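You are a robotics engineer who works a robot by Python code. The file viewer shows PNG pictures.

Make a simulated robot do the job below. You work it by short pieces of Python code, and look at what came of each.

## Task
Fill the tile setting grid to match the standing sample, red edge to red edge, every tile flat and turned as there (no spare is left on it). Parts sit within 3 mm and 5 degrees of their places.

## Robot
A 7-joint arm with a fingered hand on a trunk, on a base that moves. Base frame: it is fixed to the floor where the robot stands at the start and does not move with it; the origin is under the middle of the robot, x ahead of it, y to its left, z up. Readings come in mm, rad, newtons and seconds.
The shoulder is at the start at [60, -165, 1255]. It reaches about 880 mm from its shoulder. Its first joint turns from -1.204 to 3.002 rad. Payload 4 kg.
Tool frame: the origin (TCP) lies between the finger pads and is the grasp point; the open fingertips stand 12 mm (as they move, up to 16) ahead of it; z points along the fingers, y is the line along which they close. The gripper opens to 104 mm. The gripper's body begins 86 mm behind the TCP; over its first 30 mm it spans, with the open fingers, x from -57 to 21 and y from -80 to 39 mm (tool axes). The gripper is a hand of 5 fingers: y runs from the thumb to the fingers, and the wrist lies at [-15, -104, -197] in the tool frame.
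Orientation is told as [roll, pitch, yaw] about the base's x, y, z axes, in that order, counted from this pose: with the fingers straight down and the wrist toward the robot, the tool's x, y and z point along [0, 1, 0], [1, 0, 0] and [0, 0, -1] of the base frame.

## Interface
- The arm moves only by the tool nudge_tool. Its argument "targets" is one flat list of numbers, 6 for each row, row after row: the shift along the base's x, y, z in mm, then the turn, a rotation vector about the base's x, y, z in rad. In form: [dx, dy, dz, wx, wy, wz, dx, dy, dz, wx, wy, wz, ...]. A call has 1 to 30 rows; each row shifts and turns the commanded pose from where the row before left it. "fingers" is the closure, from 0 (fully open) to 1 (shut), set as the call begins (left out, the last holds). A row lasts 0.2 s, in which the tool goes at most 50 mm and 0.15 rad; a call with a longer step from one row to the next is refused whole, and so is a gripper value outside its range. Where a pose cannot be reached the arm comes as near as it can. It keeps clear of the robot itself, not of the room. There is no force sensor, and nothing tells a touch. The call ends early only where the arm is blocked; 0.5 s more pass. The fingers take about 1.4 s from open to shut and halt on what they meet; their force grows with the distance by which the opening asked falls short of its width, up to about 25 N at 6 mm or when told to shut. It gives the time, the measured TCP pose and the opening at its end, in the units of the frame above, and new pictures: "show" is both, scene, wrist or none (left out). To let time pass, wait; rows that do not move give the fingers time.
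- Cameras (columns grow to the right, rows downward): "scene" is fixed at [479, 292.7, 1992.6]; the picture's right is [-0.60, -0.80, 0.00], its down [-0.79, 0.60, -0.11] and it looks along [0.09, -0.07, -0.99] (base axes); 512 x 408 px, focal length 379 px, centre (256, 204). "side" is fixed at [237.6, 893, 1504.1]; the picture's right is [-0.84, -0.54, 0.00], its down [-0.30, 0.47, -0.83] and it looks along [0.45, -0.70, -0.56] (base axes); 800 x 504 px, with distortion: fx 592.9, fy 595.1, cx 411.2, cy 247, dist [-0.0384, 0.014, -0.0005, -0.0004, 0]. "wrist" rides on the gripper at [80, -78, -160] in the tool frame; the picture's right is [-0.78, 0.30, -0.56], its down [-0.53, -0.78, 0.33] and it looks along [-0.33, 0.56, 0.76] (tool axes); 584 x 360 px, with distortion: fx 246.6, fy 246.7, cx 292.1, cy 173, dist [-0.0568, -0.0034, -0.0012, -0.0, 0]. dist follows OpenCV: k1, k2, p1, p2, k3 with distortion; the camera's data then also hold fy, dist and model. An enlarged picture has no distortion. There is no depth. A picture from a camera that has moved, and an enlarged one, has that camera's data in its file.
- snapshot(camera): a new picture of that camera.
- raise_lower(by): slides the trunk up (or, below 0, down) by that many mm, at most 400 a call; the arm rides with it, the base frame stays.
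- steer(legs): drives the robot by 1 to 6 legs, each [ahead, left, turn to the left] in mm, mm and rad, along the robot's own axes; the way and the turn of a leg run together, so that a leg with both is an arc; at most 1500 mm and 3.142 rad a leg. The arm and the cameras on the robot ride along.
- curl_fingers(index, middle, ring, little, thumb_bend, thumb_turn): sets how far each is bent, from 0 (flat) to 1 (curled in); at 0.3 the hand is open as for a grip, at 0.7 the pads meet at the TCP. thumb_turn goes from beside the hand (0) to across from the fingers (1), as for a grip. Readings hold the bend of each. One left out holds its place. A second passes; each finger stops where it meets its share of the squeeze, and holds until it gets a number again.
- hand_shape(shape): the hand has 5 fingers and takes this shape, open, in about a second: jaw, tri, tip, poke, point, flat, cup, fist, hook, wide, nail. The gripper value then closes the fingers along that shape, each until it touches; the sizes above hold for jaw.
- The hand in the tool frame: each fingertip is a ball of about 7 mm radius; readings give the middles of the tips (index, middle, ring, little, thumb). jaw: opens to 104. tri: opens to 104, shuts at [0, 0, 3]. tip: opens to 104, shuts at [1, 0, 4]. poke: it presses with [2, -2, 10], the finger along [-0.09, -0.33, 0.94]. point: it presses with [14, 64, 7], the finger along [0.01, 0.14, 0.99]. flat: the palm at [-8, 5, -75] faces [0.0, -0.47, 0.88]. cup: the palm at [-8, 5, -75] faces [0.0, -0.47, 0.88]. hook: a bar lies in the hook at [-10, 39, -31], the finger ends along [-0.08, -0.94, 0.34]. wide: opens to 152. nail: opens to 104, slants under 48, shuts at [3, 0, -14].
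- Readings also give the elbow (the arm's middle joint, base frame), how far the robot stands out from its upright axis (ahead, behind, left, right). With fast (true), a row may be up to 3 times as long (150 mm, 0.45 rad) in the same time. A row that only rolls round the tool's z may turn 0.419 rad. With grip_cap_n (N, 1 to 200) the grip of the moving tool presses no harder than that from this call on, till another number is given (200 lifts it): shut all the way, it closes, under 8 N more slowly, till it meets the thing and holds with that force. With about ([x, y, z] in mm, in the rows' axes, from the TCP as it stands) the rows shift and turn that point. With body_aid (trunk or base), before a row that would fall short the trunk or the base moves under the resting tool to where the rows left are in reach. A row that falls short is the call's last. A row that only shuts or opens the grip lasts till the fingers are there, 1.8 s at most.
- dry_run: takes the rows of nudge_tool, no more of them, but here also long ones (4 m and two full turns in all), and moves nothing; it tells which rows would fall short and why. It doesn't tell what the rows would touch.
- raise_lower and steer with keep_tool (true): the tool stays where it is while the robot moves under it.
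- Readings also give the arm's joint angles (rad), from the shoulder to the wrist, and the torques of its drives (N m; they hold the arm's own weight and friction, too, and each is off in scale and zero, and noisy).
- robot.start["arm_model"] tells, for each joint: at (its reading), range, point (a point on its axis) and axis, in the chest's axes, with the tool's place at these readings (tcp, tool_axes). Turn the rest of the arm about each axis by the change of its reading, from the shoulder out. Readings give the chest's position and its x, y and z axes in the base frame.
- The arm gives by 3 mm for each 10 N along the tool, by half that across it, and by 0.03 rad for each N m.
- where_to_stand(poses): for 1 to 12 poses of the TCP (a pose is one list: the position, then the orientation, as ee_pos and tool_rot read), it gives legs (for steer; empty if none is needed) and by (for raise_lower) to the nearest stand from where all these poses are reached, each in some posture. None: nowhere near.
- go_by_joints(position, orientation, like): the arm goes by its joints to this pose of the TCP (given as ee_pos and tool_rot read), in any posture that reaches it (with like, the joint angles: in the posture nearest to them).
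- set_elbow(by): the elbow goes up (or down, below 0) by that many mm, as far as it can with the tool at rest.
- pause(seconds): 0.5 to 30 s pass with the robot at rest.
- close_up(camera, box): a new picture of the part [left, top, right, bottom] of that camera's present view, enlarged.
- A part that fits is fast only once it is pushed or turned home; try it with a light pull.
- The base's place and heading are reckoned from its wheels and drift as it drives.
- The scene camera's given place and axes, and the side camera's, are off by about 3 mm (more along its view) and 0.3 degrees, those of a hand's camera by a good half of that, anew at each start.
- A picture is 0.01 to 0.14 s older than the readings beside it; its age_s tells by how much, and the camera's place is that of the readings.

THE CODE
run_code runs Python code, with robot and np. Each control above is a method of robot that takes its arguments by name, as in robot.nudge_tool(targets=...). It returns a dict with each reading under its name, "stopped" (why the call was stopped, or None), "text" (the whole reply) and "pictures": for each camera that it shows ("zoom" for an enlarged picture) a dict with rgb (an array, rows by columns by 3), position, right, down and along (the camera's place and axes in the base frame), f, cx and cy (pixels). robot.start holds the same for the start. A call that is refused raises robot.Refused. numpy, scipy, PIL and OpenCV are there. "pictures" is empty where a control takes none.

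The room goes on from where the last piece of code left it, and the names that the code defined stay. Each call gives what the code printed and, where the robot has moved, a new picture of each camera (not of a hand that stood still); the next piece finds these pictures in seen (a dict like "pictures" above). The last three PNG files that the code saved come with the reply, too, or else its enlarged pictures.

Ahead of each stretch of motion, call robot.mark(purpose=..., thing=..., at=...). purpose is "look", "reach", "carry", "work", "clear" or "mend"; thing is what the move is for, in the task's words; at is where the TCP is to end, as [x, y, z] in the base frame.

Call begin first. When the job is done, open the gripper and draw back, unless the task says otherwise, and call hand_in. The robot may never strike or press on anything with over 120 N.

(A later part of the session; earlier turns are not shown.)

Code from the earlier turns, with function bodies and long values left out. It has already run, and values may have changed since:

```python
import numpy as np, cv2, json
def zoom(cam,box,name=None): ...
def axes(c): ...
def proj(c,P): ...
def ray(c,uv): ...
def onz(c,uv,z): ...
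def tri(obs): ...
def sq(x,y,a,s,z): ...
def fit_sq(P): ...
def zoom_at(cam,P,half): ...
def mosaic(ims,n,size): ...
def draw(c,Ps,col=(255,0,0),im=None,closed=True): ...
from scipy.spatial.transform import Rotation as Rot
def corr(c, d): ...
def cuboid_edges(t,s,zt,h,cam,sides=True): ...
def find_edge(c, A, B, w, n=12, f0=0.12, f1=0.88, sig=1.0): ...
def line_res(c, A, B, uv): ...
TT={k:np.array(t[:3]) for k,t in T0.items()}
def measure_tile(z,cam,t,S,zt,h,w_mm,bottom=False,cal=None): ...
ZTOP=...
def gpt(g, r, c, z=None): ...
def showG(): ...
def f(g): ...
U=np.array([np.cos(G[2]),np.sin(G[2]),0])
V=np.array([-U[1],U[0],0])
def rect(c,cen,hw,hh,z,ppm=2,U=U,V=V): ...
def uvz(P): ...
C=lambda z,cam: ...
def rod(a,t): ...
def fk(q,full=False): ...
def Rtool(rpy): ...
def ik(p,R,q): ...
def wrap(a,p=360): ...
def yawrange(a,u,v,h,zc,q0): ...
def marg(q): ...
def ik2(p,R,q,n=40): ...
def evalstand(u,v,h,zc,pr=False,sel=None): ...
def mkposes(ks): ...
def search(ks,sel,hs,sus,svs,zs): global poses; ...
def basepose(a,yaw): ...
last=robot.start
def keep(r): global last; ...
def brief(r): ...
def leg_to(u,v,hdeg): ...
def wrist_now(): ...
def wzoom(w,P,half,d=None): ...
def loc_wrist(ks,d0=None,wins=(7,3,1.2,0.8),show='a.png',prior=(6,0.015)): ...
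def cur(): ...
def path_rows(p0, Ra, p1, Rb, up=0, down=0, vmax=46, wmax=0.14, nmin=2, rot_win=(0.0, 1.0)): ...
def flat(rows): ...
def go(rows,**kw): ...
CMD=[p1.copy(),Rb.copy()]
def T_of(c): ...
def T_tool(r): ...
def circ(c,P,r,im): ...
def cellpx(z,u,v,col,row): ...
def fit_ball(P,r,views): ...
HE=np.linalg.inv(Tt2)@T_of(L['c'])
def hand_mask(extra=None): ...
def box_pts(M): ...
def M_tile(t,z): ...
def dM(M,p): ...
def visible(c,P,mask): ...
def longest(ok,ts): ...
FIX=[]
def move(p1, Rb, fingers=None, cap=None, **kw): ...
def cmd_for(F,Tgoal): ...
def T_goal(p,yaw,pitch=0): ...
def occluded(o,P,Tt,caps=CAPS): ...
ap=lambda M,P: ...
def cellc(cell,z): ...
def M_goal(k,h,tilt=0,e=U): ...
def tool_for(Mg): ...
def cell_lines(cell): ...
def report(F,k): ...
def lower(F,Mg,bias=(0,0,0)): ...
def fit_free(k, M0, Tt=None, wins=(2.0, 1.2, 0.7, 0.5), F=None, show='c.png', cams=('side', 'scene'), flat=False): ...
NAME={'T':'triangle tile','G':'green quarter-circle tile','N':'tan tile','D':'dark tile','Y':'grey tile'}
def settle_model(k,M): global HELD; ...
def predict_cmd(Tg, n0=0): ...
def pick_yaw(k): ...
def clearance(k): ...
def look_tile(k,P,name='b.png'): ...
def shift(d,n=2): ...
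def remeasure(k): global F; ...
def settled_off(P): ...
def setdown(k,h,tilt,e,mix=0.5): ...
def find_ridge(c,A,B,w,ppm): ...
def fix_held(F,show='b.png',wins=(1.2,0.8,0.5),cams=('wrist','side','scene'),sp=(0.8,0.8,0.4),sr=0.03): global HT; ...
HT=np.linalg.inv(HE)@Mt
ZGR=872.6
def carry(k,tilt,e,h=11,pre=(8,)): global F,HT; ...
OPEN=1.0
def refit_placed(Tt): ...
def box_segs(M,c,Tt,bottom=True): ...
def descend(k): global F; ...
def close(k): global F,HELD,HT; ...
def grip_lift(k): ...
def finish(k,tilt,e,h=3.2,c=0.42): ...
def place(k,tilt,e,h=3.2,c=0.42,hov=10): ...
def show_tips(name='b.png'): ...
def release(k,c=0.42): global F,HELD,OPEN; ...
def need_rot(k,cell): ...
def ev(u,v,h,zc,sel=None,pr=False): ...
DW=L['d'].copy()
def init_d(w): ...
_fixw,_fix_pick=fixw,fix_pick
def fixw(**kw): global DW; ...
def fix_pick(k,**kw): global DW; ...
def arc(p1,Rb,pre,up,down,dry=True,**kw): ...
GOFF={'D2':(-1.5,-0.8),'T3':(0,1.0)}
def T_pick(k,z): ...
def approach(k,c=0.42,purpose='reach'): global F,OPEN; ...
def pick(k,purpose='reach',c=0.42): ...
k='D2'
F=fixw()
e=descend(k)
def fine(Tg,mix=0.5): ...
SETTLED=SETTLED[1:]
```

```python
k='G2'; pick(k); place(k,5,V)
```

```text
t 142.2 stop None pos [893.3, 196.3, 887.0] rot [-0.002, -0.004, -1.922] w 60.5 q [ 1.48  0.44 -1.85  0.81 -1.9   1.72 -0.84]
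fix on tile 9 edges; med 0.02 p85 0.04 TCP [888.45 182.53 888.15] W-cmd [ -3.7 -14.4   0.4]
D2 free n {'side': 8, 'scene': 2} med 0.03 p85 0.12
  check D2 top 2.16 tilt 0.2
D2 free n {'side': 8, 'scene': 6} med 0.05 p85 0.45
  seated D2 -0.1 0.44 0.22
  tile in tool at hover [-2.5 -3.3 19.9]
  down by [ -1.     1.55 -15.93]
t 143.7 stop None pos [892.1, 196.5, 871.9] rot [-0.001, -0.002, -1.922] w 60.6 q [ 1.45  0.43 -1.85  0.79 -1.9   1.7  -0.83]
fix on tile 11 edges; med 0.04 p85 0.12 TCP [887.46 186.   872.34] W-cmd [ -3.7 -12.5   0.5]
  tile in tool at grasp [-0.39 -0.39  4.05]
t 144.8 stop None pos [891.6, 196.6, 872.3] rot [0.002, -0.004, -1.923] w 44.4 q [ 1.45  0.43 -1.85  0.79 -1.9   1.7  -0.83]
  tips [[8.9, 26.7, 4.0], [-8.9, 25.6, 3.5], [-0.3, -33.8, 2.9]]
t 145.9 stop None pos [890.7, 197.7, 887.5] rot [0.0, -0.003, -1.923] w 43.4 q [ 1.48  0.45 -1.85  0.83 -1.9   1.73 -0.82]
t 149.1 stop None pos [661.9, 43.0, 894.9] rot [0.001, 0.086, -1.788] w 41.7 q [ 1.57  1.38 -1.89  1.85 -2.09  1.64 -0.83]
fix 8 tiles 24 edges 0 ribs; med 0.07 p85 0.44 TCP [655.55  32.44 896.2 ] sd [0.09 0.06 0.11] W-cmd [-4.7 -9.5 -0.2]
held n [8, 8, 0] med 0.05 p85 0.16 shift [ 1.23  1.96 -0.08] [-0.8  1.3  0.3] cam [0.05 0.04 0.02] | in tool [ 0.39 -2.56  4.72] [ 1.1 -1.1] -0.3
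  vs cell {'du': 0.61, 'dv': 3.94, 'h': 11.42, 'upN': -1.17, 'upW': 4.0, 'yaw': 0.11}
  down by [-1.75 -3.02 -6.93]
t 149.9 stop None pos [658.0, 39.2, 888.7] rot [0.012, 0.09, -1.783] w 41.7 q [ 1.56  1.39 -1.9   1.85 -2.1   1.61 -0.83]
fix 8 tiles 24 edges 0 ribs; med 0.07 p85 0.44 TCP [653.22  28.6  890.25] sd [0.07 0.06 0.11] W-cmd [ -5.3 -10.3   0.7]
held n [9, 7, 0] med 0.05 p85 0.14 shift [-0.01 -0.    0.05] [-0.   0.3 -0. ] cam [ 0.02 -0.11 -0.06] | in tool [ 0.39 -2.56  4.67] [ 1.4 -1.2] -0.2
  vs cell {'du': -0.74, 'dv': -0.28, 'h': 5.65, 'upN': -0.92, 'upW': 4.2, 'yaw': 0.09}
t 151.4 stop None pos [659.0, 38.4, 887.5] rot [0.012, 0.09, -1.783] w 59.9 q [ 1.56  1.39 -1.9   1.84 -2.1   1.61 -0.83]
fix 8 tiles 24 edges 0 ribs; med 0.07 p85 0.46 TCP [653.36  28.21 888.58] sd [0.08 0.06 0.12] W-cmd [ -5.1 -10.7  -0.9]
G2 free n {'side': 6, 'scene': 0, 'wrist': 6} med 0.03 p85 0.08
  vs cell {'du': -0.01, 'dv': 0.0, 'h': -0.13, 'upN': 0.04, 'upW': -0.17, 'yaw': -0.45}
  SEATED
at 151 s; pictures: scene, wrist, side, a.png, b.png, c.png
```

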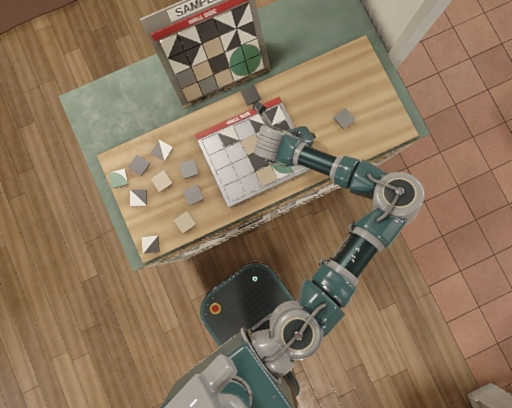

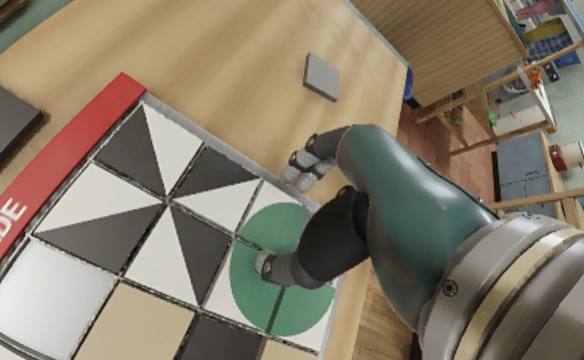

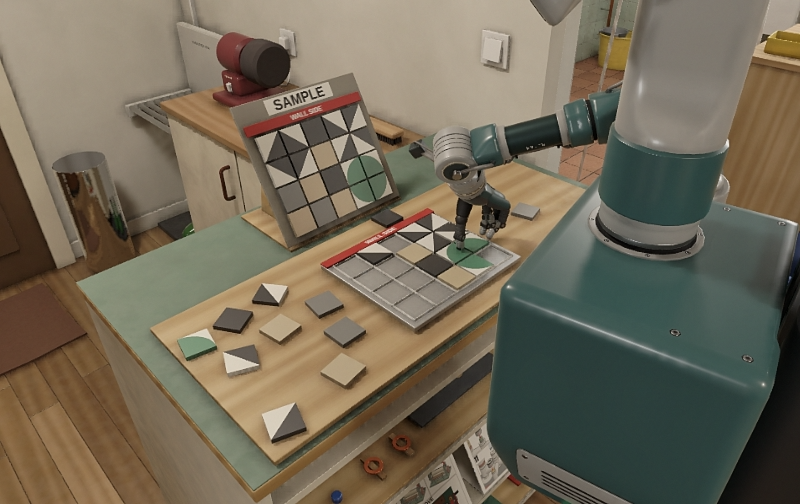

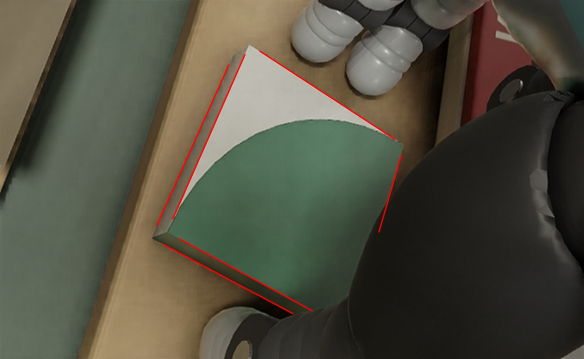

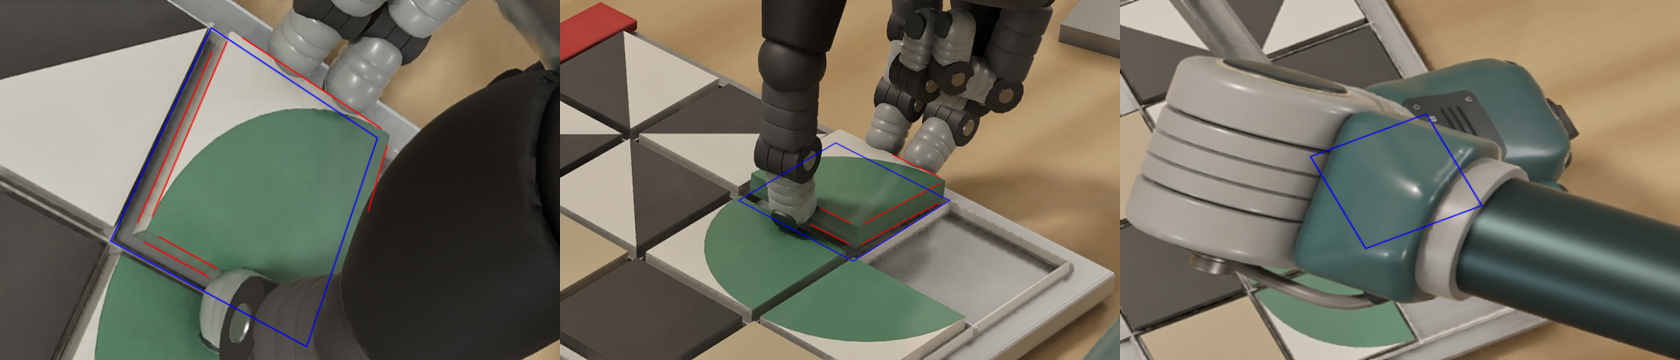

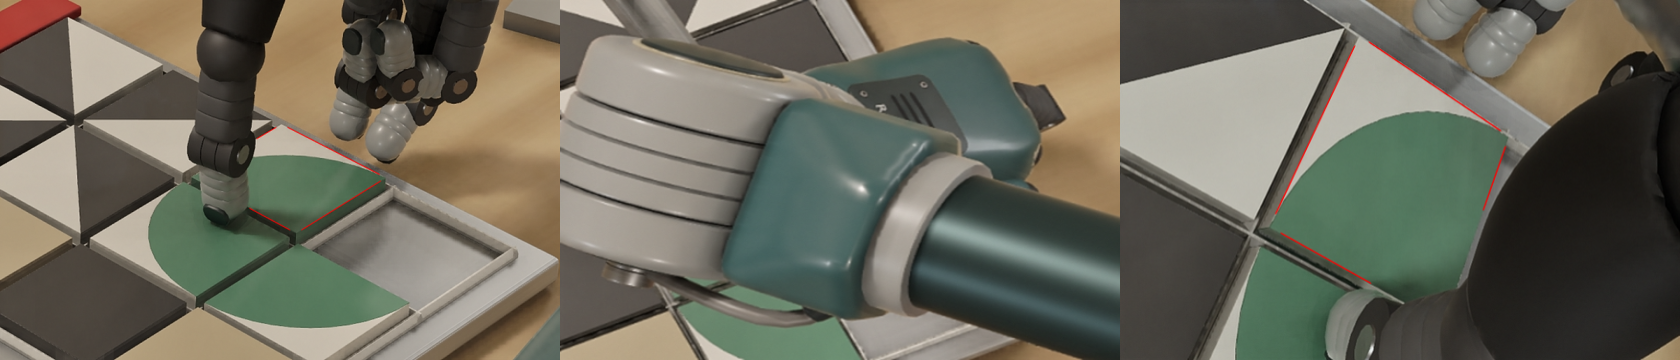

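```python
k='G1'; pick(k); place(k,6,V,h=3.4)
```

```text
t 154.8 stop None pos [895.5, 513.3, 888.0] rot [-0.003, 0.003, -0.406] w 59.5 q [ 1.54  0.24 -1.88  1.35 -2.21  1.28 -1.42]
fix on tile 9 edges; med 0.04 p85 0.14 TCP [891.54 501.54 890.01] W-cmd [ -4.  -10.6   1.7]
G2 free n {'side': 8, 'scene': 6} med 0.04 p85 0.08
  check G2 top -0.01 tilt 0.13
G2 free n {'side': 8, 'scene': 6} med 0.04 p85 0.09
  seated G2 -0.05 0.25 -0.47
  tile in tool at hover [-0.8 -1.3 21.7]
  down by [ -0.84  -0.08 -17.12]
t 156.4 stop None pos [895.7, 512.9, 871.8] rot [-0.002, -0.005, -0.408] w 60.8 q [ 1.51  0.24 -1.9   1.34 -2.24  1.26 -1.4 ]
fix on tile 11 edges; med 0.03 p85 0.1 TCP [890.27 500.2  872.37] W-cmd [ -4.5 -11.9   1.2]
  tile in tool at grasp [ 0.88 -0.77  4.08]
t 157.7 stop None pos [894.6, 511.5, 871.5] rot [0.0, -0.006, -0.408] w 44.1 q [ 1.51  0.24 -1.9   1.34 -2.24  1.26 -1.4 ]
  tips [[8.9, 29.6, 4.8], [-8.4, 30.2, 4.0], [-0.2, -31.4, 3.0]]
t 158.8 stop None pos [892.5, 512.2, 886.5] rot [0.001, -0.001, -0.405] w 43.7 q [ 1.54  0.25 -1.89  1.37 -2.22  1.28 -1.41]
t 162.6 stop None pos [611.1, 52.2, 896.8] rot [-0.001, 0.097, -1.782] w 44.2 q [ 1.55  1.52 -1.87  2.03 -2.12  1.66 -0.79]
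fix 8 tiles 24 edges 0 ribs; med 0.07 p85 0.41 TCP [603.75  41.8  897.64] sd [0.08 0.07 0.14] W-cmd [-4.3 -9.9  0.4]
held n [9, 8, 0] med 0.03 p85 0.11 shift [-0.15 -0.1   0.06] [-1.8 -0.5 -0.6] cam [-0.37 -0.24 -0.17] | in tool [ 0.76 -0.65  4.4 ] [-1.  -1.5] 0.3
  vs cell {'du': 0.82, 'dv': 0.3, 'h': 13.21, 'upN': 1.06, 'upW': 4.29, 'yaw': -0.3}
  down by [-0.34 -0.17 -7.71]
t 163.7 stop None pos [607.5, 51.4, 888.9] rot [-0.006, 0.12, -1.781] w 43.7 q [ 1.53  1.52 -1.87  2.02 -2.11  1.63 -0.8 ]
fix 8 tiles 23 edges 0 ribs; med 0.06 p85 0.41 TCP [602.07  41.91 890.02] sd [0.07 0.07 0.14] W-cmd [-5.6 -9.6  0.5]
held n [9, 7, 0] med 0.04 p85 0.1 shift [ 0.03 -0.01  0.02] [0.3 0.7 0.3] cam [-0.11 -0.12 -0.06] | in tool [ 0.79 -0.65  4.38] [-0.2 -1.4] 0.1
  vs cell {'du': -1.12, 'dv': 0.33, 'h': 5.54, 'upN': -0.13, 'upW': 5.72, 'yaw': -0.14}
t 165.2 stop None pos [607.7, 50.9, 889.0] rot [-0.006, 0.12, -1.781] w 59.8 q [ 1.53  1.53 -1.87  2.02 -2.11  1.63 -0.8 ]
fix 8 tiles 23 edges 0 ribs; med 0.08 p85 0.4 TCP [602.23  41.43 890.21] sd [0.07 0.07 0.14] W-cmd [ -5.4 -10.1   0.7]
G1 free n {'side': 5, 'scene': 0, 'wrist': 5} med 0.05 p85 0.09
  vs cell {'du': 0.39, 'dv': 0.82, 'h': 0.17, 'upN': -0.22, 'upW': 0.12, 'yaw': 0.06}
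  SEATED
at 165 s; pictures: scene, wrist, side, a.png, b.png, c.png
```

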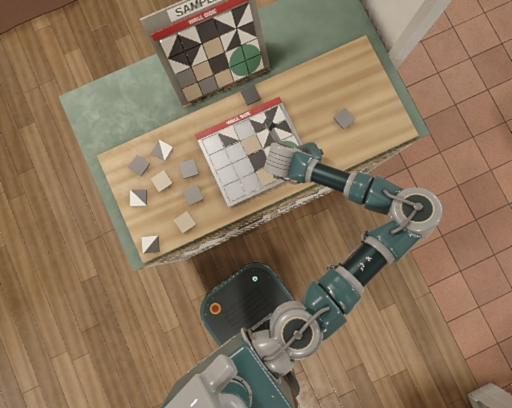

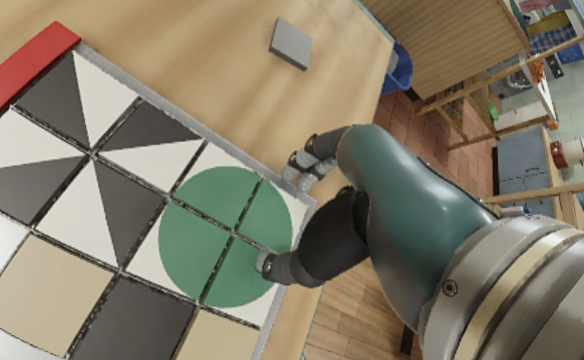

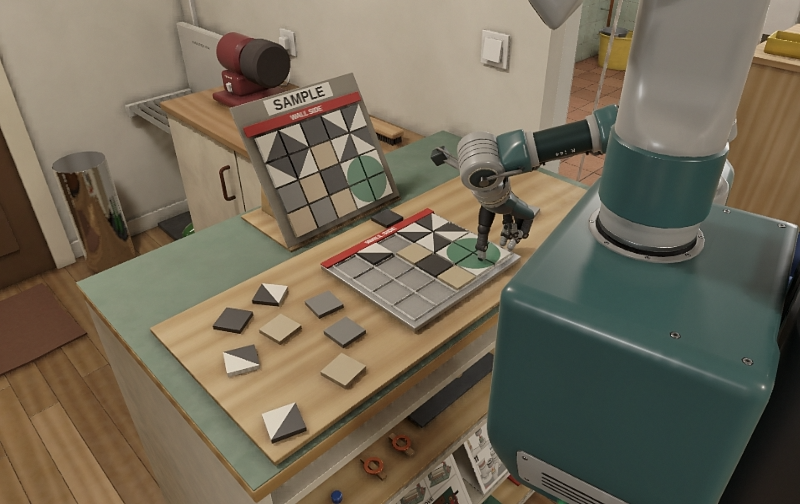

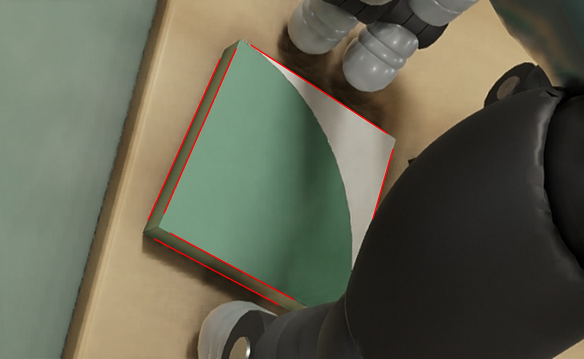

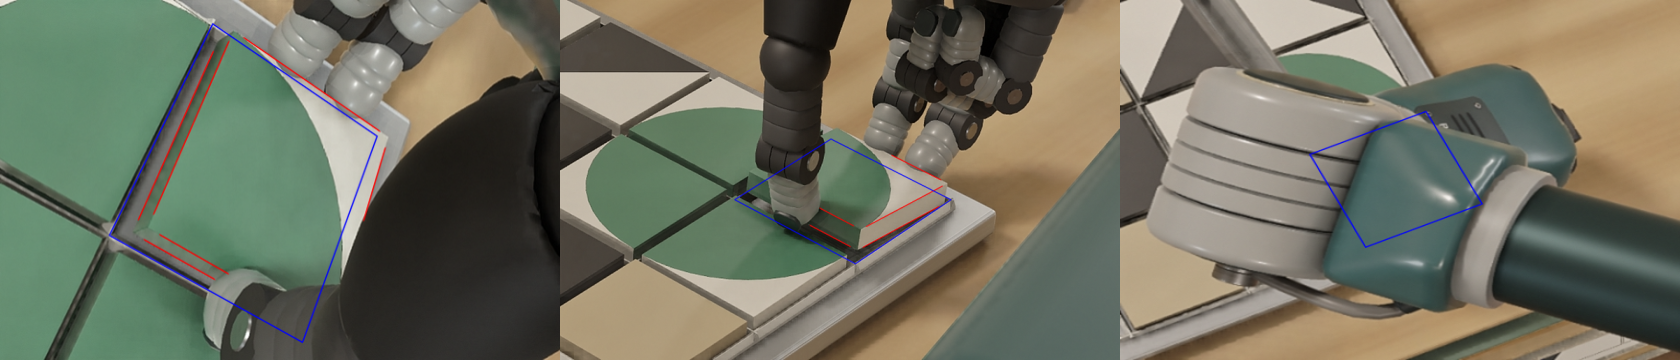

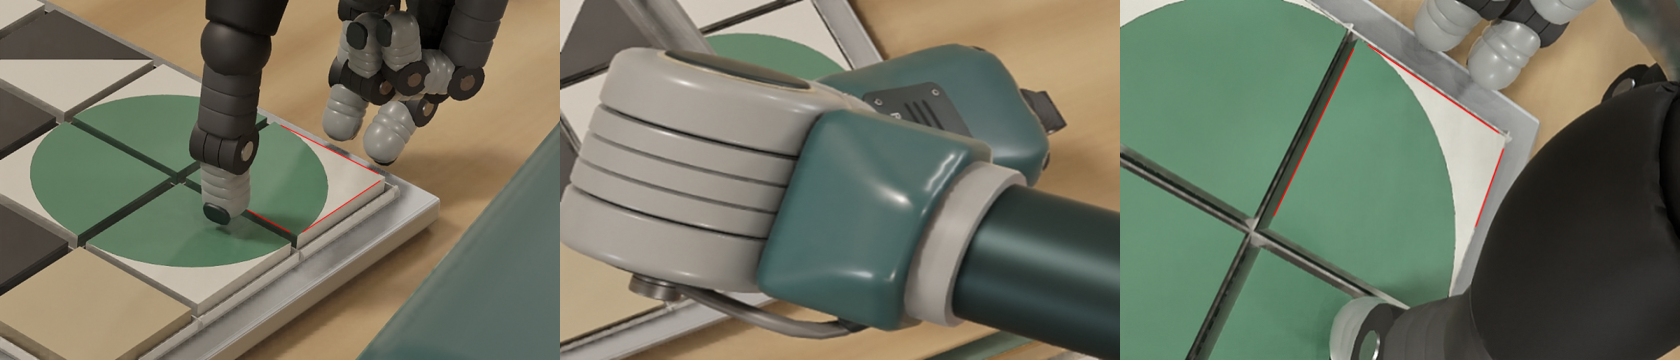

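```python
k='T3'; pick(k,c=0.455); place(k,1.5,U,h=3.6,hov=11)
```

```text
t 168.8 stop None pos [678.5, 549.8, 887.3] rot [0.005, 0.001, -0.538] w 56.3 q [ 1.55  0.2  -1.94  2.01 -2.2   1.72 -0.72]
fix on tile 9 edges; med 0.02 p85 0.09 TCP [674.37 538.94 888.14] W-cmd [ -2.6 -10.8   0.3]
G1 free n {'side': 8, 'scene': 4} med 0.03 p85 0.08
  check G1 top 0.06 tilt 0.05
G1 free n {'side': 8, 'scene': 4} med 0.03 p85 0.07
  seated G1 0.58 0.54 0.14
  tile in tool at hover [-1.5 -3.5 19.8]
  down by [ -1.36   0.08 -16.08]
t 169.8 stop None pos [675.8, 549.9, 872.3] rot [-0.004, 0.001, -0.537] w 56.1 q [ 1.52  0.18 -1.97  1.99 -2.22  1.71 -0.71]
fix on tile 10 edges; med 0.05 p85 0.07 TCP [672.19 538.85 872.79] W-cmd [ -3.4 -11.    1. ]
  tile in tool at grasp [-0.15 -1.73  4.5 ]
t 171.8 stop None pos [675.3, 550.1, 872.2] rot [-0.002, -0.001, -0.537] w 43.9 q [ 1.52  0.18 -1.97  1.99 -2.22  1.71 -0.71]
  tips [[9.1, 27.6, 4.7], [-9.1, 28.4, 3.7], [-0.5, -30.6, 2.5]]
t 172.8 stop None pos [677.6, 550.5, 887.2] rot [-0.002, 0.001, -0.537] w 44.1 q [ 1.55  0.19 -1.94  2.01 -2.19  1.73 -0.72]
t 175.6 stop None pos [809.5, 225.8, 896.8] rot [-0.006, -0.023, -0.216] w 44.0 q [ 1.74  1.08 -2.14  1.87 -2.36  0.89 -1.76]
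fix 7 tiles 20 edges 10 ribs; med 0.06 p85 0.15 TCP [804.63 213.7  896.56] sd [0.07 0.05 0.07] W-cmd [ -2.2 -10.5  -0.1]
held n [9, 9, 0] med 0.04 p85 0.06 shift [ 1.23 -0.28  0.31] [ 0.1 -0.3 -0.1] cam [-0.02  0.05 -0.05] | in tool [-0.15 -0.46  4.62] [-0.4 -0.3] 0.0
  vs cell {'du': 3.55, 'dv': 1.11, 'h': 11.69, 'upN': 1.55, 'upW': -0.1, 'yaw': -0.35}
  down by [-2.73  0.29 -8.1 ]
t 177.1 stop None pos [804.7, 225.1, 887.7] rot [-0.007, -0.022, -0.21] w 44.0 q [ 1.7   1.1  -2.11  1.88 -2.38  0.89 -1.76]
fix 6 tiles 16 edges 9 ribs; med 0.06 p85 0.14 TCP [799.87 213.38 888.27] sd [0.08 0.06 0.08] W-cmd [ -4.2 -11.2  -0.3]
held n [9, 9, 0] med 0.02 p85 0.08 shift [ 0.12 -0.04  0.13] [ 0.1  0.  -0. ] cam [ 0.07  0.17 -0.06] | in tool [-0.17 -0.33  4.49] [-0.4 -0.3] 0.1
  vs cell {'du': -1.06, 'dv': -0.32, 'h': 3.5, 'upN': 1.39, 'upW': 0.02, 'yaw': 0.02}
t 178.6 stop None pos [805.1, 224.7, 888.1] rot [-0.007, -0.022, -0.21] w 59.5 q [ 1.7   1.1  -2.11  1.88 -2.38  0.89 -1.76]
fix 5 tiles 13 edges 7 ribs; med 0.04 p85 0.1 TCP [799.2 213.5 888.5] sd [0.07 0.06 0.07] W-cmd [ -4.9 -11.   -0.1]
T3 free n {'side': 6, 'scene': 0, 'wrist': 7} med 0.03 p85 0.07
  vs cell {'du': 0.52, 'dv': 0.14, 'h': -0.05, 'upN': -0.17, 'upW': -0.26, 'yaw': -0.09}
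  SEATED
at 179 s; pictures: scene, wrist, side, a.png, b.png, c.png
```

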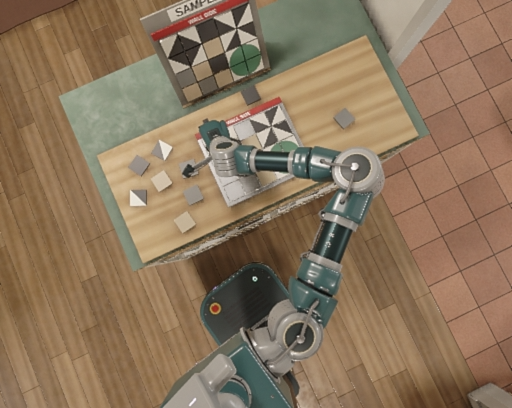

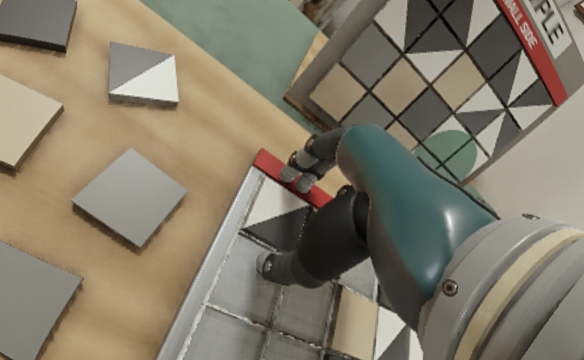

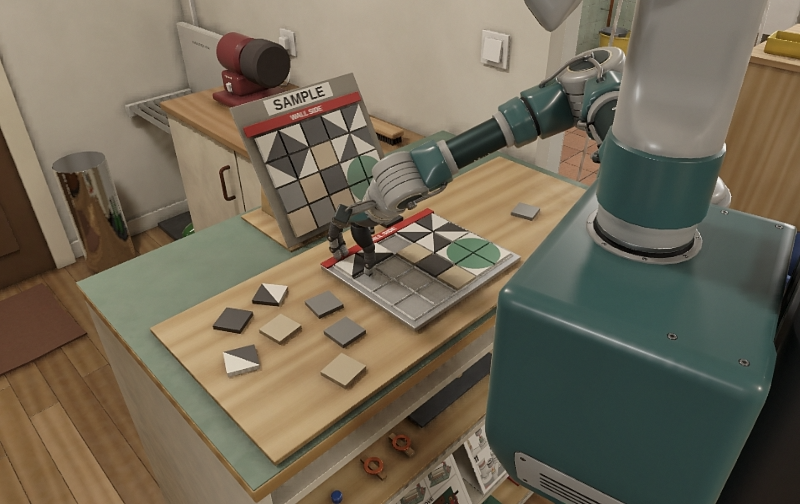

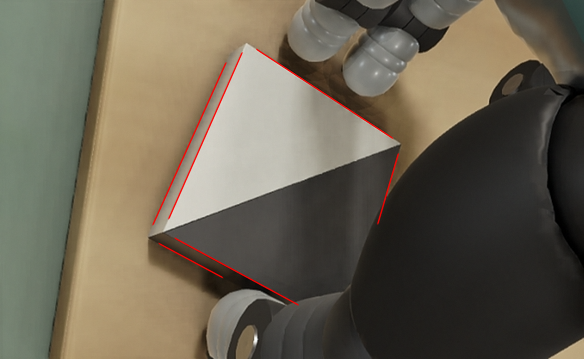

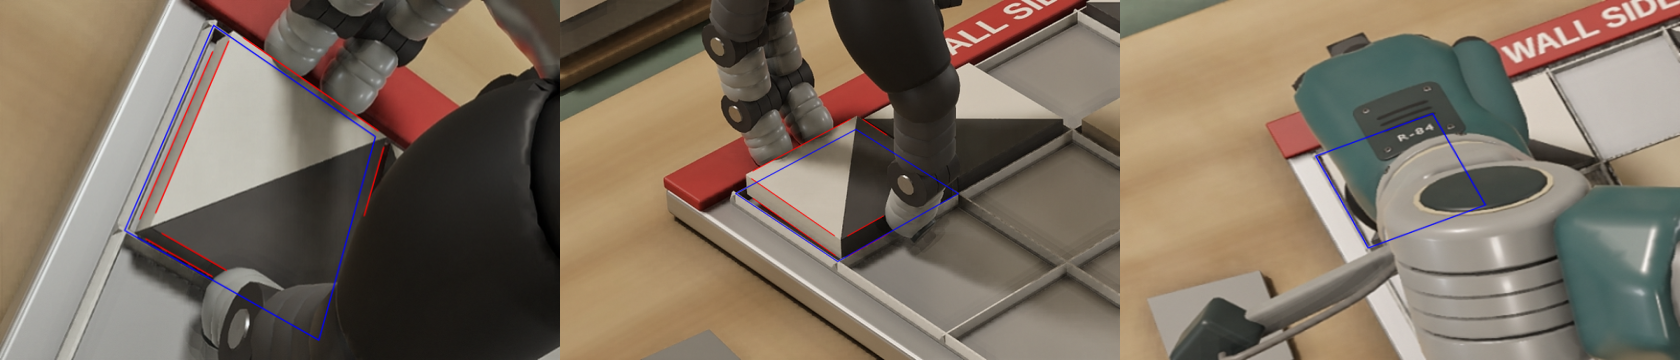

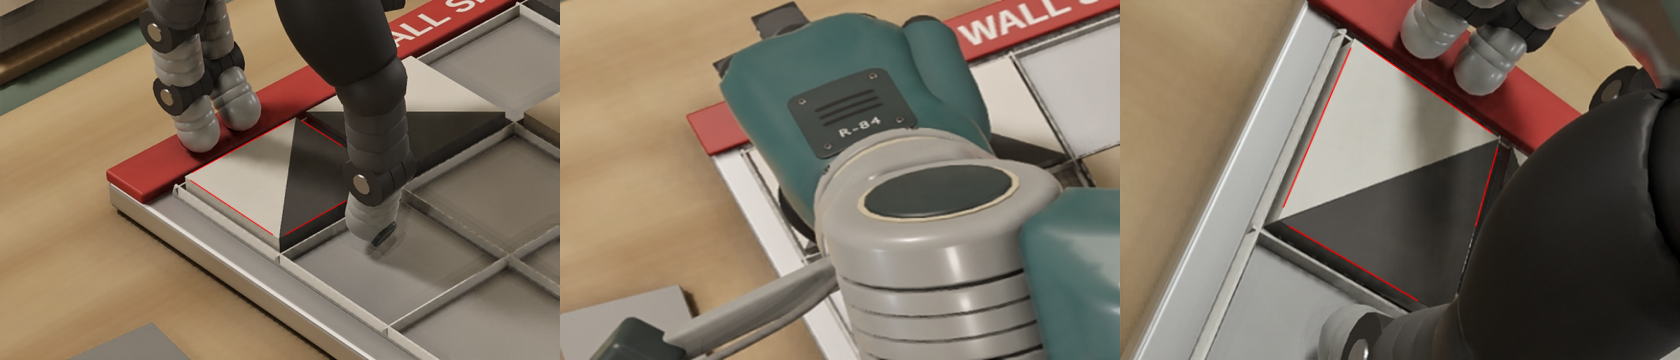

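```python
k='T2'; pick(k); place(k,5.5,U,h=3.3)
k='Y1'; pick(k); place(k,5.5,U,h=3.3)
```

```text
t 181.1 stop None pos [810.8, 498.2, 887.1] rot [0.004, 0.001, -0.619] w 59.6 q [ 1.56  0.31 -1.92  1.67 -2.2   1.53 -1.04]
fix on tile 9 edges; med 0.03 p85 0.04 TCP [806.27 487.21 887.62] W-cmd [ -4.5 -10.8   0.5]
T3 free n {'side': 8, 'scene': 8} med 0.04 p85 0.1
  check T3 top 0.09 tilt 0.15
T3 free n {'side': 8, 'scene': 8} med 0.04 p85 0.13
  seated T3 0.33 0.32 0.1
  tile in tool at hover [-0.  -0.2 19.3]
  down by [  0.11   0.1  -15.59]
t 182.2 stop None pos [810.8, 497.7, 871.9] rot [0.004, -0.001, -0.618] w 59.9 q [ 1.54  0.3  -1.93  1.65 -2.23  1.5  -1.03]
fix on tile 11 edges; med 0.02 p85 0.08 TCP [807.12 486.73 872.76] W-cmd [ -3.7 -11.4   1.2]
  tile in tool at grasp [-0.1  -1.22  4.48]
t 183.7 stop None pos [810.6, 497.3, 871.9] rot [0.004, -0.001, -0.618] w 43.7 q [ 1.54  0.3  -1.93  1.65 -2.22  1.51 -1.03]
  tips [[9.6, 28.0, 4.0], [-7.0, 28.5, 4.4], [0.1, -29.8, 2.4]]
t 184.9 stop None pos [811.3, 498.4, 888.0] rot [0.004, 0.001, -0.618] w 43.3 q [ 1.57  0.31 -1.92  1.67 -2.2   1.53 -1.04]
t 187.2 stop None pos [754.0, 235.7, 896.8] rot [0.005, -0.101, -0.212] w 42.8 q [ 1.72  1.23 -2.14  2.12 -2.59  0.98 -1.61]
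fix 7 tiles 20 edges 12 ribs; med 0.09 p85 0.21 TCP [747.8  224.86 898.82] sd [0.08 0.07 0.09] W-cmd [ -6.2 -10.4   1.2]
held n [9, 9, 0] med 0.03 p85 0.07 shift [0.46 0.11 0.15] [-0.1 -0.8  1.3] cam [ 0.02 -0.19 -0.07] | in tool [ 0.11 -0.78  4.77] [ 0.1 -0.9] -1.2
  vs cell {'du': -1.61, 'dv': 0.36, 'h': 13.91, 'upN': 6.41, 'upW': 0.23, 'yaw': 1.27}
  down by [ 0.61 -0.23 -7.88]
t 188.1 stop None pos [753.8, 236.1, 890.0] rot [0.011, -0.091, -0.22] w 42.8 q [ 1.7   1.22 -2.14  2.1  -2.6   0.97 -1.59]
fix 6 tiles 17 edges 11 ribs; med 0.08 p85 0.21 TCP [748.78 224.25 889.87] sd [0.1  0.07 0.1 ] W-cmd [ -5.8 -10.8   0.1]
held n [9, 9, 0] med 0.05 p85 0.14 shift [-0.04  0.17  0.05] [ 1.2 -0.3  0.3] cam [ 0.   -0.14  0.06] | in tool [ 0.27 -0.86  4.71] [-1.2 -0.9] -1.4
  vs cell {'du': -0.71, 'dv': 0.39, 'h': 4.82, 'upN': 5.99, 'upW': 1.71, 'yaw': 0.94}
t 189.6 stop None pos [753.7, 235.7, 889.8] rot [0.011, -0.091, -0.22] w 60.1 q [ 1.69  1.22 -2.14  2.1  -2.6   0.97 -1.59]
fix 6 tiles 17 edges 11 ribs; med 0.09 p85 0.28 TCP [748.81 224.54 889.39] sd [0.11 0.07 0.11] W-cmd [ -5.8 -10.5  -0.4]
T2 free n {'side': 6, 'scene': 0, 'wrist': 7} med 0.01 p85 0.03
  vs cell {'du': 0.33, 'dv': 0.09, 'h': -0.04, 'upN': 0.02, 'upW': -0.01, 'yaw': 0.13}
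  SEATED
t 191.7 stop None pos [791.5, 325.7, 886.9] rot [-0.001, -0.006, -0.342] w 59.6 q [ 1.64  0.87 -2.03  1.96 -2.4   1.18 -1.42]
fix on tile 9 edges; med 0.02 p85 0.05 TCP [785.97 315.34 888.29] W-cmd [ -5.6 -11.4   0.4]
T2 free n {'side': 8, 'scene': 8} med 0.03 p85 0.09
  check T2 top 0.14 tilt 0.04
T2 free n {'side': 8, 'scene': 8} med 0.04 p85 0.45
  seated T2 0.27 0.12 0.04
  tile in tool at hover [ 0.8 -0.2 20. ]
  down by [  0.18   0.46 -15.92]
t 193.4 stop None pos [791.9, 326.9, 872.7] rot [0.001, -0.006, -0.342] w 59.6 q [ 1.6   0.86 -2.04  1.94 -2.44  1.17 -1.4 ]
fix on tile 11 edges; med 0.02 p85 0.04 TCP [786.65 315.08 872.65] W-cmd [ -5.1 -12.1   0.7]
  tile in tool at grasp [ 0.81 -0.95  4.36]
t 194.5 stop None pos [791.2, 328.2, 872.5] rot [0.002, -0.004, -0.339] w 43.7 q [ 1.6   0.86 -2.04  1.94 -2.43  1.17 -1.4 ]
  tips [[9.1, 25.5, 4.9], [-8.3, 26.0, 4.1], [0.2, -35.2, 3.2]]
t 195.6 stop None pos [792.5, 325.8, 888.6] rot [0.001, -0.006, -0.34] w 40.3 q [ 1.64  0.87 -2.03  1.96 -2.4   1.19 -1.42]
t 198.0 stop None pos [704.7, 244.8, 896.6] rot [0.0, -0.094, -0.216] w 40.1 q [ 1.64  1.31 -2.1   2.27 -2.68  1.07 -1.57]
fix 7 tiles 21 edges 11 ribs; med 0.07 p85 0.17 TCP [699.75 234.09 896.45] sd [0.06 0.1  0.07] W-cmd [ -4.4 -11.1  -0.7]
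held n [9, 9, 0] med 0.03 p85 0.07 shift [-4.03  0.24 -0.31] [-0.7 -0.3  1.3] cam [-0.16 -0.16 -0.03] | in tool [ 0.17 -4.95  4.69] [ 0.7 -0.2] -1.5
  vs cell {'du': -2.87, 'dv': -0.81, 'h': 11.08, 'upN': 5.49, 'upW': -0.74, 'yaw': 1.15}
Traceback (most recent call last):
  File "code63", line 3, in <module>
    k='Y1'; pick(k); place(k,5.5,U,h=3.3)
                     ~~~~~^^^^^^^^^^^^^^^
  File "code48", line 14, in place
    assert F['q85']<0.45 and F['hshift']<3.5, 'check the fit'
           ^^^^^^^^^^^^^^^^^^^^^^^^^^^^^^^^^
AssertionError: check the fit
at 198 s; pictures: scene, wrist, side, c.png, a.png, b.png
```

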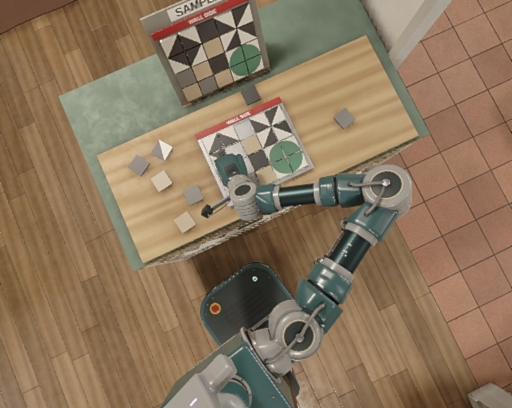

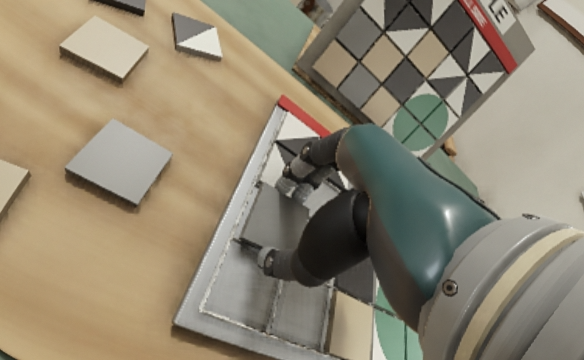

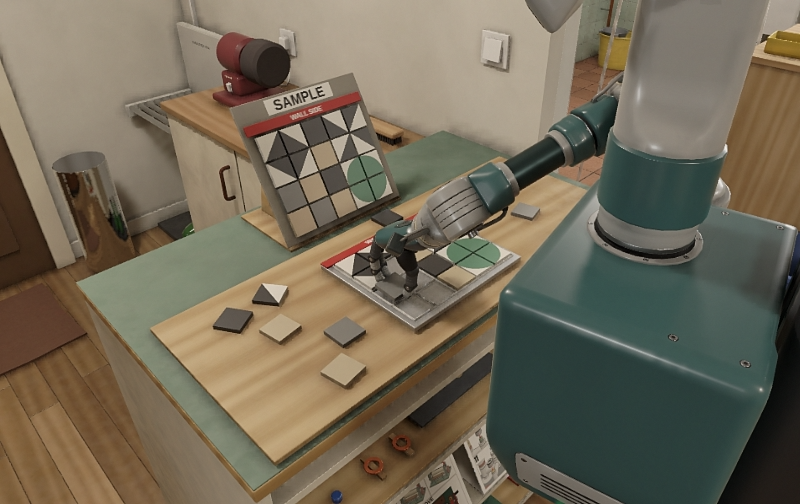

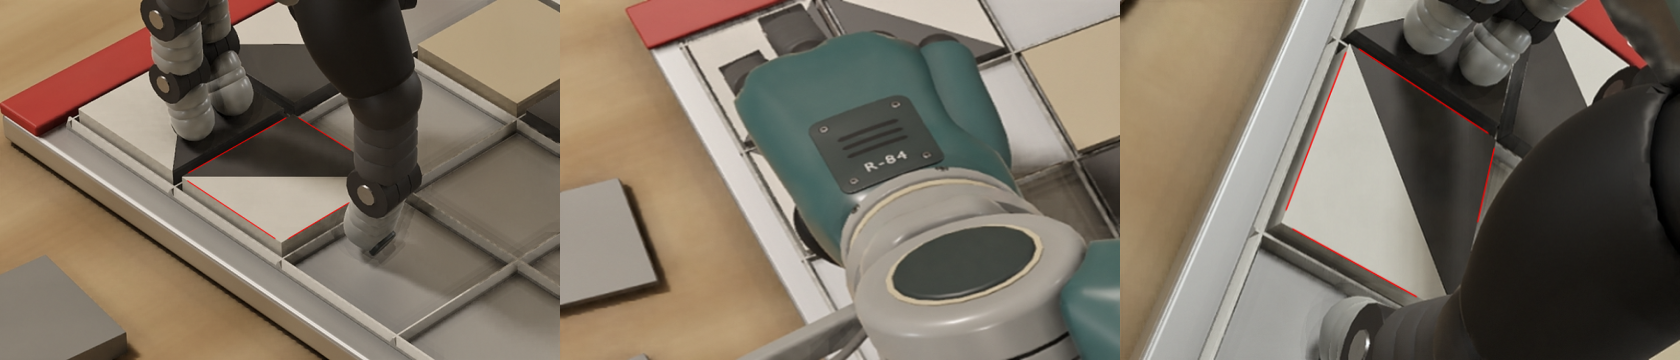

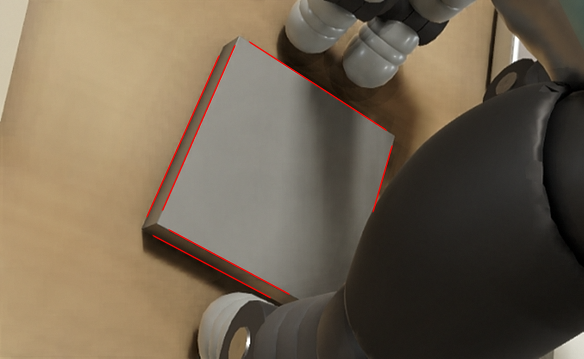

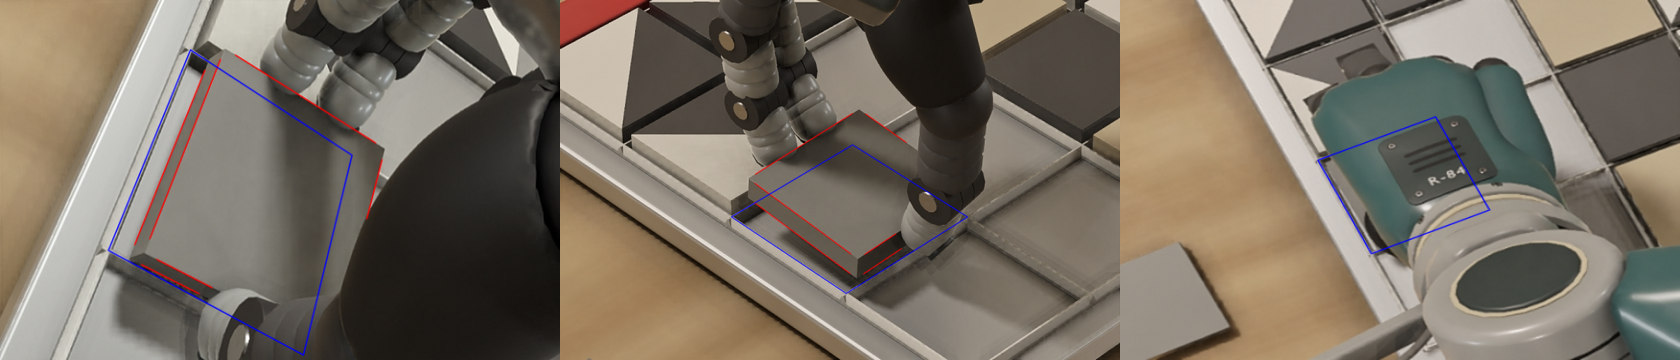

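```python
def fine(Tg,mix=0.5):
    p1,Rb=cmd_for(F,Tg); p1=p1-np.array([0.2,0,0.4]); p1=(1-mix)*p1+mix*(Tg[:3,3]-settled_off(Tg[:3,3]))
    d=p1-CMD[0]; rv=Rot.from_matrix(Rb@CMD[1].T).as_rotvec()*[.6,.6,.8]; print('  down by',np.round(d,2))
    go([np.r_[d[:2]*a,d[2]*b,rv*a] for a,b in ((.7,.25),(.3,.45),(0,.3))]); CMD[0]=p1; CMD[1]=Rot.from_rotvec(rv).as_matrix()@CMD[1]
def place(k,tilt,e,h=3.2,hov=10):
    o=carry(k,tilt,e,h=hov)
    assert F['q85']<0.45 and (F['hshift']<3.5 or F['q85']<0.15), 'check the fit'
    finish(k,tilt,e,h,0.42 if (HE@HT)[1,3]>-3.5 else 0.36)
finish(k,5.5,U,3.4,0.36)
```

```text
down by [ 3.33 -0.06 -6.06]
t 199.0 stop None pos [708.3, 243.7, 890.6] rot [0.007, -0.105, -0.233] w 40.1 q [ 1.64  1.3  -2.13  2.26 -2.71  1.06 -1.52]
fix 6 tiles 18 edges 10 ribs; med 0.05 p85 0.15 TCP [702.9  233.42 891.2 ] sd [0.07 0.1  0.07] W-cmd [ -4.6 -11.8   0.1]
held n [9, 9, 0] med 0.02 p85 0.06 shift [ 0.14 -0.04 -0.06] [-0.1  0.   0. ] cam [-0.14 -0.12 -0.01] | in tool [ 0.16 -4.81  4.77] [ 0.7 -0.2] -1.6
  vs cell {'du': 0.58, 'dv': -0.7, 'h': 5.71, 'upN': 6.01, 'upW': -0.44, 'yaw': 0.39}
t 200.5 stop None pos [708.2, 244.5, 889.9] rot [0.007, -0.107, -0.229] w 66.8 q [ 1.64  1.3  -2.13  2.26 -2.72  1.07 -1.52]
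fix 6 tiles 18 edges 10 ribs; med 0.05 p85 0.15 TCP [702.5  233.46 890.51] sd [0.07 0.09 0.08] W-cmd [ -5.  -11.7  -0.6]
Y1 free n {'side': 6, 'scene': 0, 'wrist': 6} med 0.03 p85 0.07
  vs cell {'du': 0.17, 'dv': -0.28, 'h': -0.08, 'upN': -0.14, 'upW': -0.16, 'yaw': -0.11}
  SEATED
at 201 s; pictures: scene, wrist, side, b.png, c.png
```

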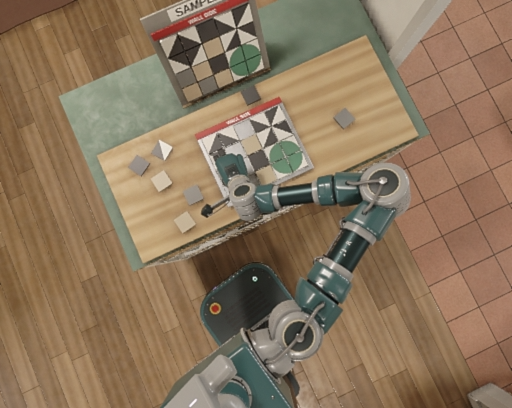

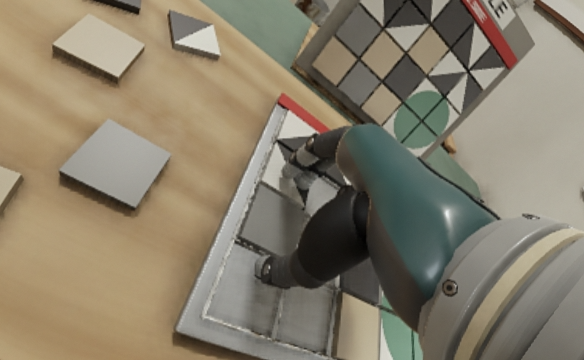

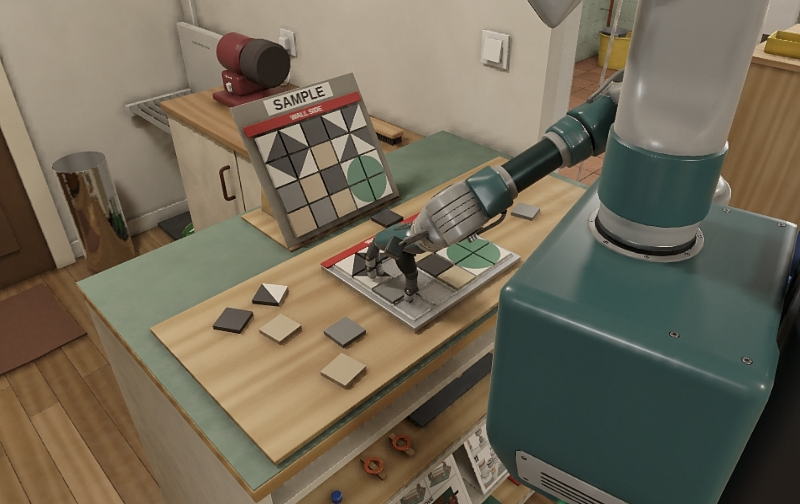

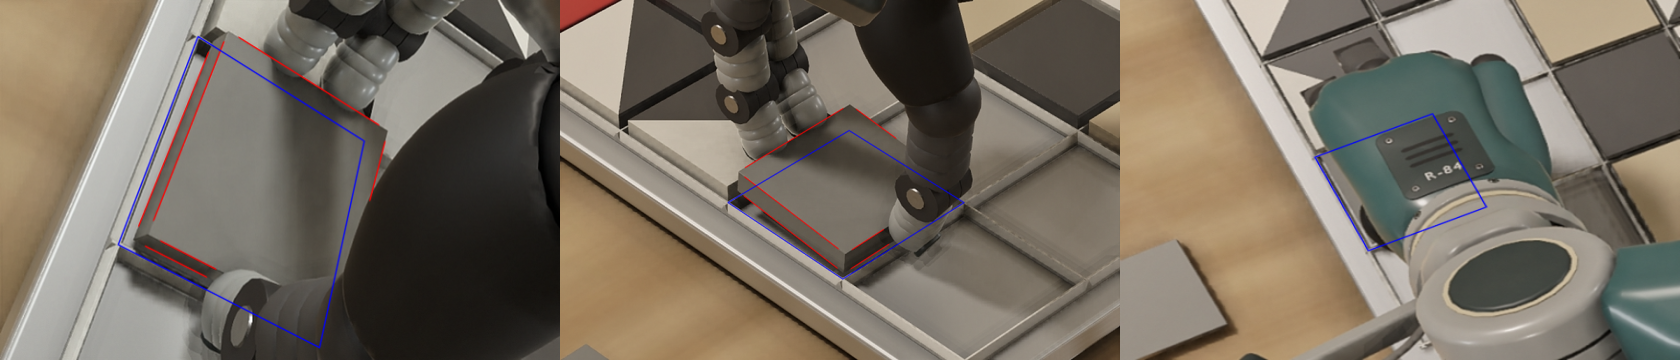

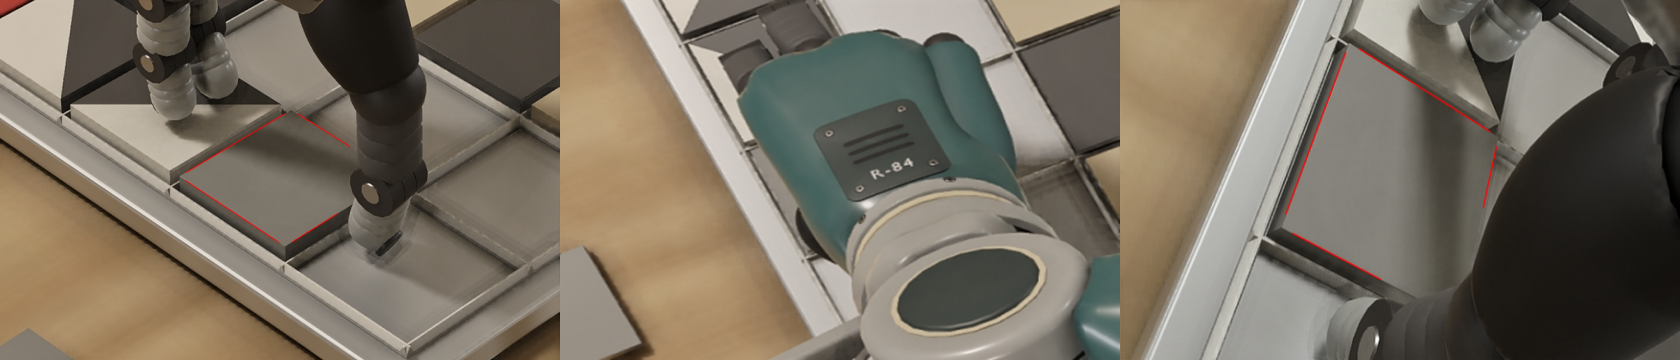

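```python
k='N2'; pick(k); place(k,5.5,U,h=3.4)
k='T1'; pick(k); place(k,5.5,U,h=3.4)
```

```text
t 202.6 stop None pos [669.4, 430.7, 888.1] rot [0.003, 0.002, -0.04] w 60.3 q [ 1.58  0.76 -2.05  2.34 -2.56  1.36 -1.29]
fix on tile 9 edges; med 0.02 p85 0.04 TCP [665.41 419.87 888.89] W-cmd [ -2.8 -11.1   1. ]
Y1 free n {'side': 0, 'scene': 8} med 0.01 p85 0.04
  check Y1 top 15.71 tilt 3.87
Y1 free n {'side': 0, 'scene': 8} med 0.04 p85 0.36
  seated Y1 -0.05 0.37 -0.01
  tile in tool at hover [-0.1 -2.6 20.6]
  down by [ -1.08   0.12 -16.33]
t 203.6 stop None pos [668.4, 430.6, 872.1] rot [-0.001, -0.007, -0.03] w 60.2 q [ 1.54  0.76 -2.07  2.32 -2.63  1.35 -1.28]
fix on tile 11 edges; med 0.02 p85 0.04 TCP [662.54 419.42 872.94] W-cmd [ -4.6 -11.6   1.3]
  tile in tool at grasp [0.48 0.16 4.65]
t 204.7 stop None pos [668.4, 430.5, 872.3] rot [-0.002, -0.003, -0.029] w 43.5 q [ 1.54  0.76 -2.07  2.32 -2.62  1.35 -1.28]
  tips [[9.5, 26.8, 3.9], [-9.1, 26.0, 3.9], [-0.2, -35.0, 2.7]]
t 205.7 stop None pos [668.9, 430.6, 888.6] rot [-0.001, -0.008, -0.03] w 42.0 q [ 1.57  0.76 -2.05  2.34 -2.58  1.36 -1.3 ]
t 207.5 stop None pos [651.6, 256.3, 897.4] rot [-0.003, -0.108, -0.204] w 41.0 q [ 1.65  1.4  -2.18  2.44 -2.8   1.15 -1.52]
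fix 7 tiles 21 edges 9 ribs; med 0.06 p85 0.43 TCP [646.36 244.94 898.49] sd [0.08 0.15 0.09] W-cmd [ -5.4 -12.4   0.8]
held n [7, 8, 0] med 0.05 p85 0.19 shift [ 1.15 -0.25 -0.05] [-1.6  0.1  0.5] cam [-0.36 -0.03 -0.01] | in tool [0.47 1.32 5.22] [1.4 0.1] -0.3
  vs cell {'du': 0.92, 'dv': -1.32, 'h': 13.07, 'upN': 5.88, 'upW': -1.45, 'yaw': 0.59}
  down by [-0.97  0.67 -7.37]
t 208.4 stop None pos [650.0, 257.3, 889.3] rot [0.01, -0.1, -0.214] w 41.0 q [ 1.63  1.4  -2.18  2.43 -2.82  1.14 -1.49]
fix 6 tiles 19 edges 6 ribs; med 0.07 p85 0.18 TCP [645.82 245.49 890.99] sd [0.15 0.18 0.25] W-cmd [ -4.9 -12.5   0.6]
held n [6, 8, 0] med 0.06 p85 0.16 shift [-0.7  -0.03 -0.1 ] [0.5 0.  0.3] cam [-0.03 -0.66 -0.24] | in tool [0.29 0.63 5.26] [0.9 0.2] -0.5
  vs cell {'du': -0.41, 'dv': -0.84, 'h': 5.94, 'upN': 5.32, 'upW': -0.23, 'yaw': 0.4}
t 209.9 stop None pos [650.0, 256.8, 888.8] rot [0.01, -0.103, -0.215] w 61.6 q [ 1.63  1.4  -2.18  2.43 -2.82  1.14 -1.49]
fix 6 tiles 19 edges 4 ribs; med 0.05 p85 0.19 TCP [645.97 245.31 889.91] sd [0.14 0.16 0.23] W-cmd [ -4.8 -12.7  -0.4]
N2 free n {'side': 7, 'scene': 2, 'wrist': 7} med 0.09 p85 0.33
  vs cell {'du': -4.38, 'dv': 1.74, 'h': 3.8, 'upN': -0.57, 'upW': 0.26, 'yaw': 0.15}
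  NOT SEATED
Traceback (most recent call last):
  File "code65", line 2, in <module>
    k='N2'; pick(k); place(k,5.5,U,h=3.4)
                     ~~~~~^^^^^^^^^^^^^^^
  File "code64", line 9, in place
    finish(k,tilt,e,h,0.42 if (HE@HT)[1,3]>-3.5 else 0.36)
    ~~~~~~^^^^^^^^^^^^^^^^^^^^^^^^^^^^^^^^^^^^^^^^^^^^^^^^
  File "code48", line 11, in finish
    assert release(k,c)
           ~~~~~~~^^^^^
AssertionError
at 210 s; pictures: scene, wrist, side, a.png, b.png, c.png
```

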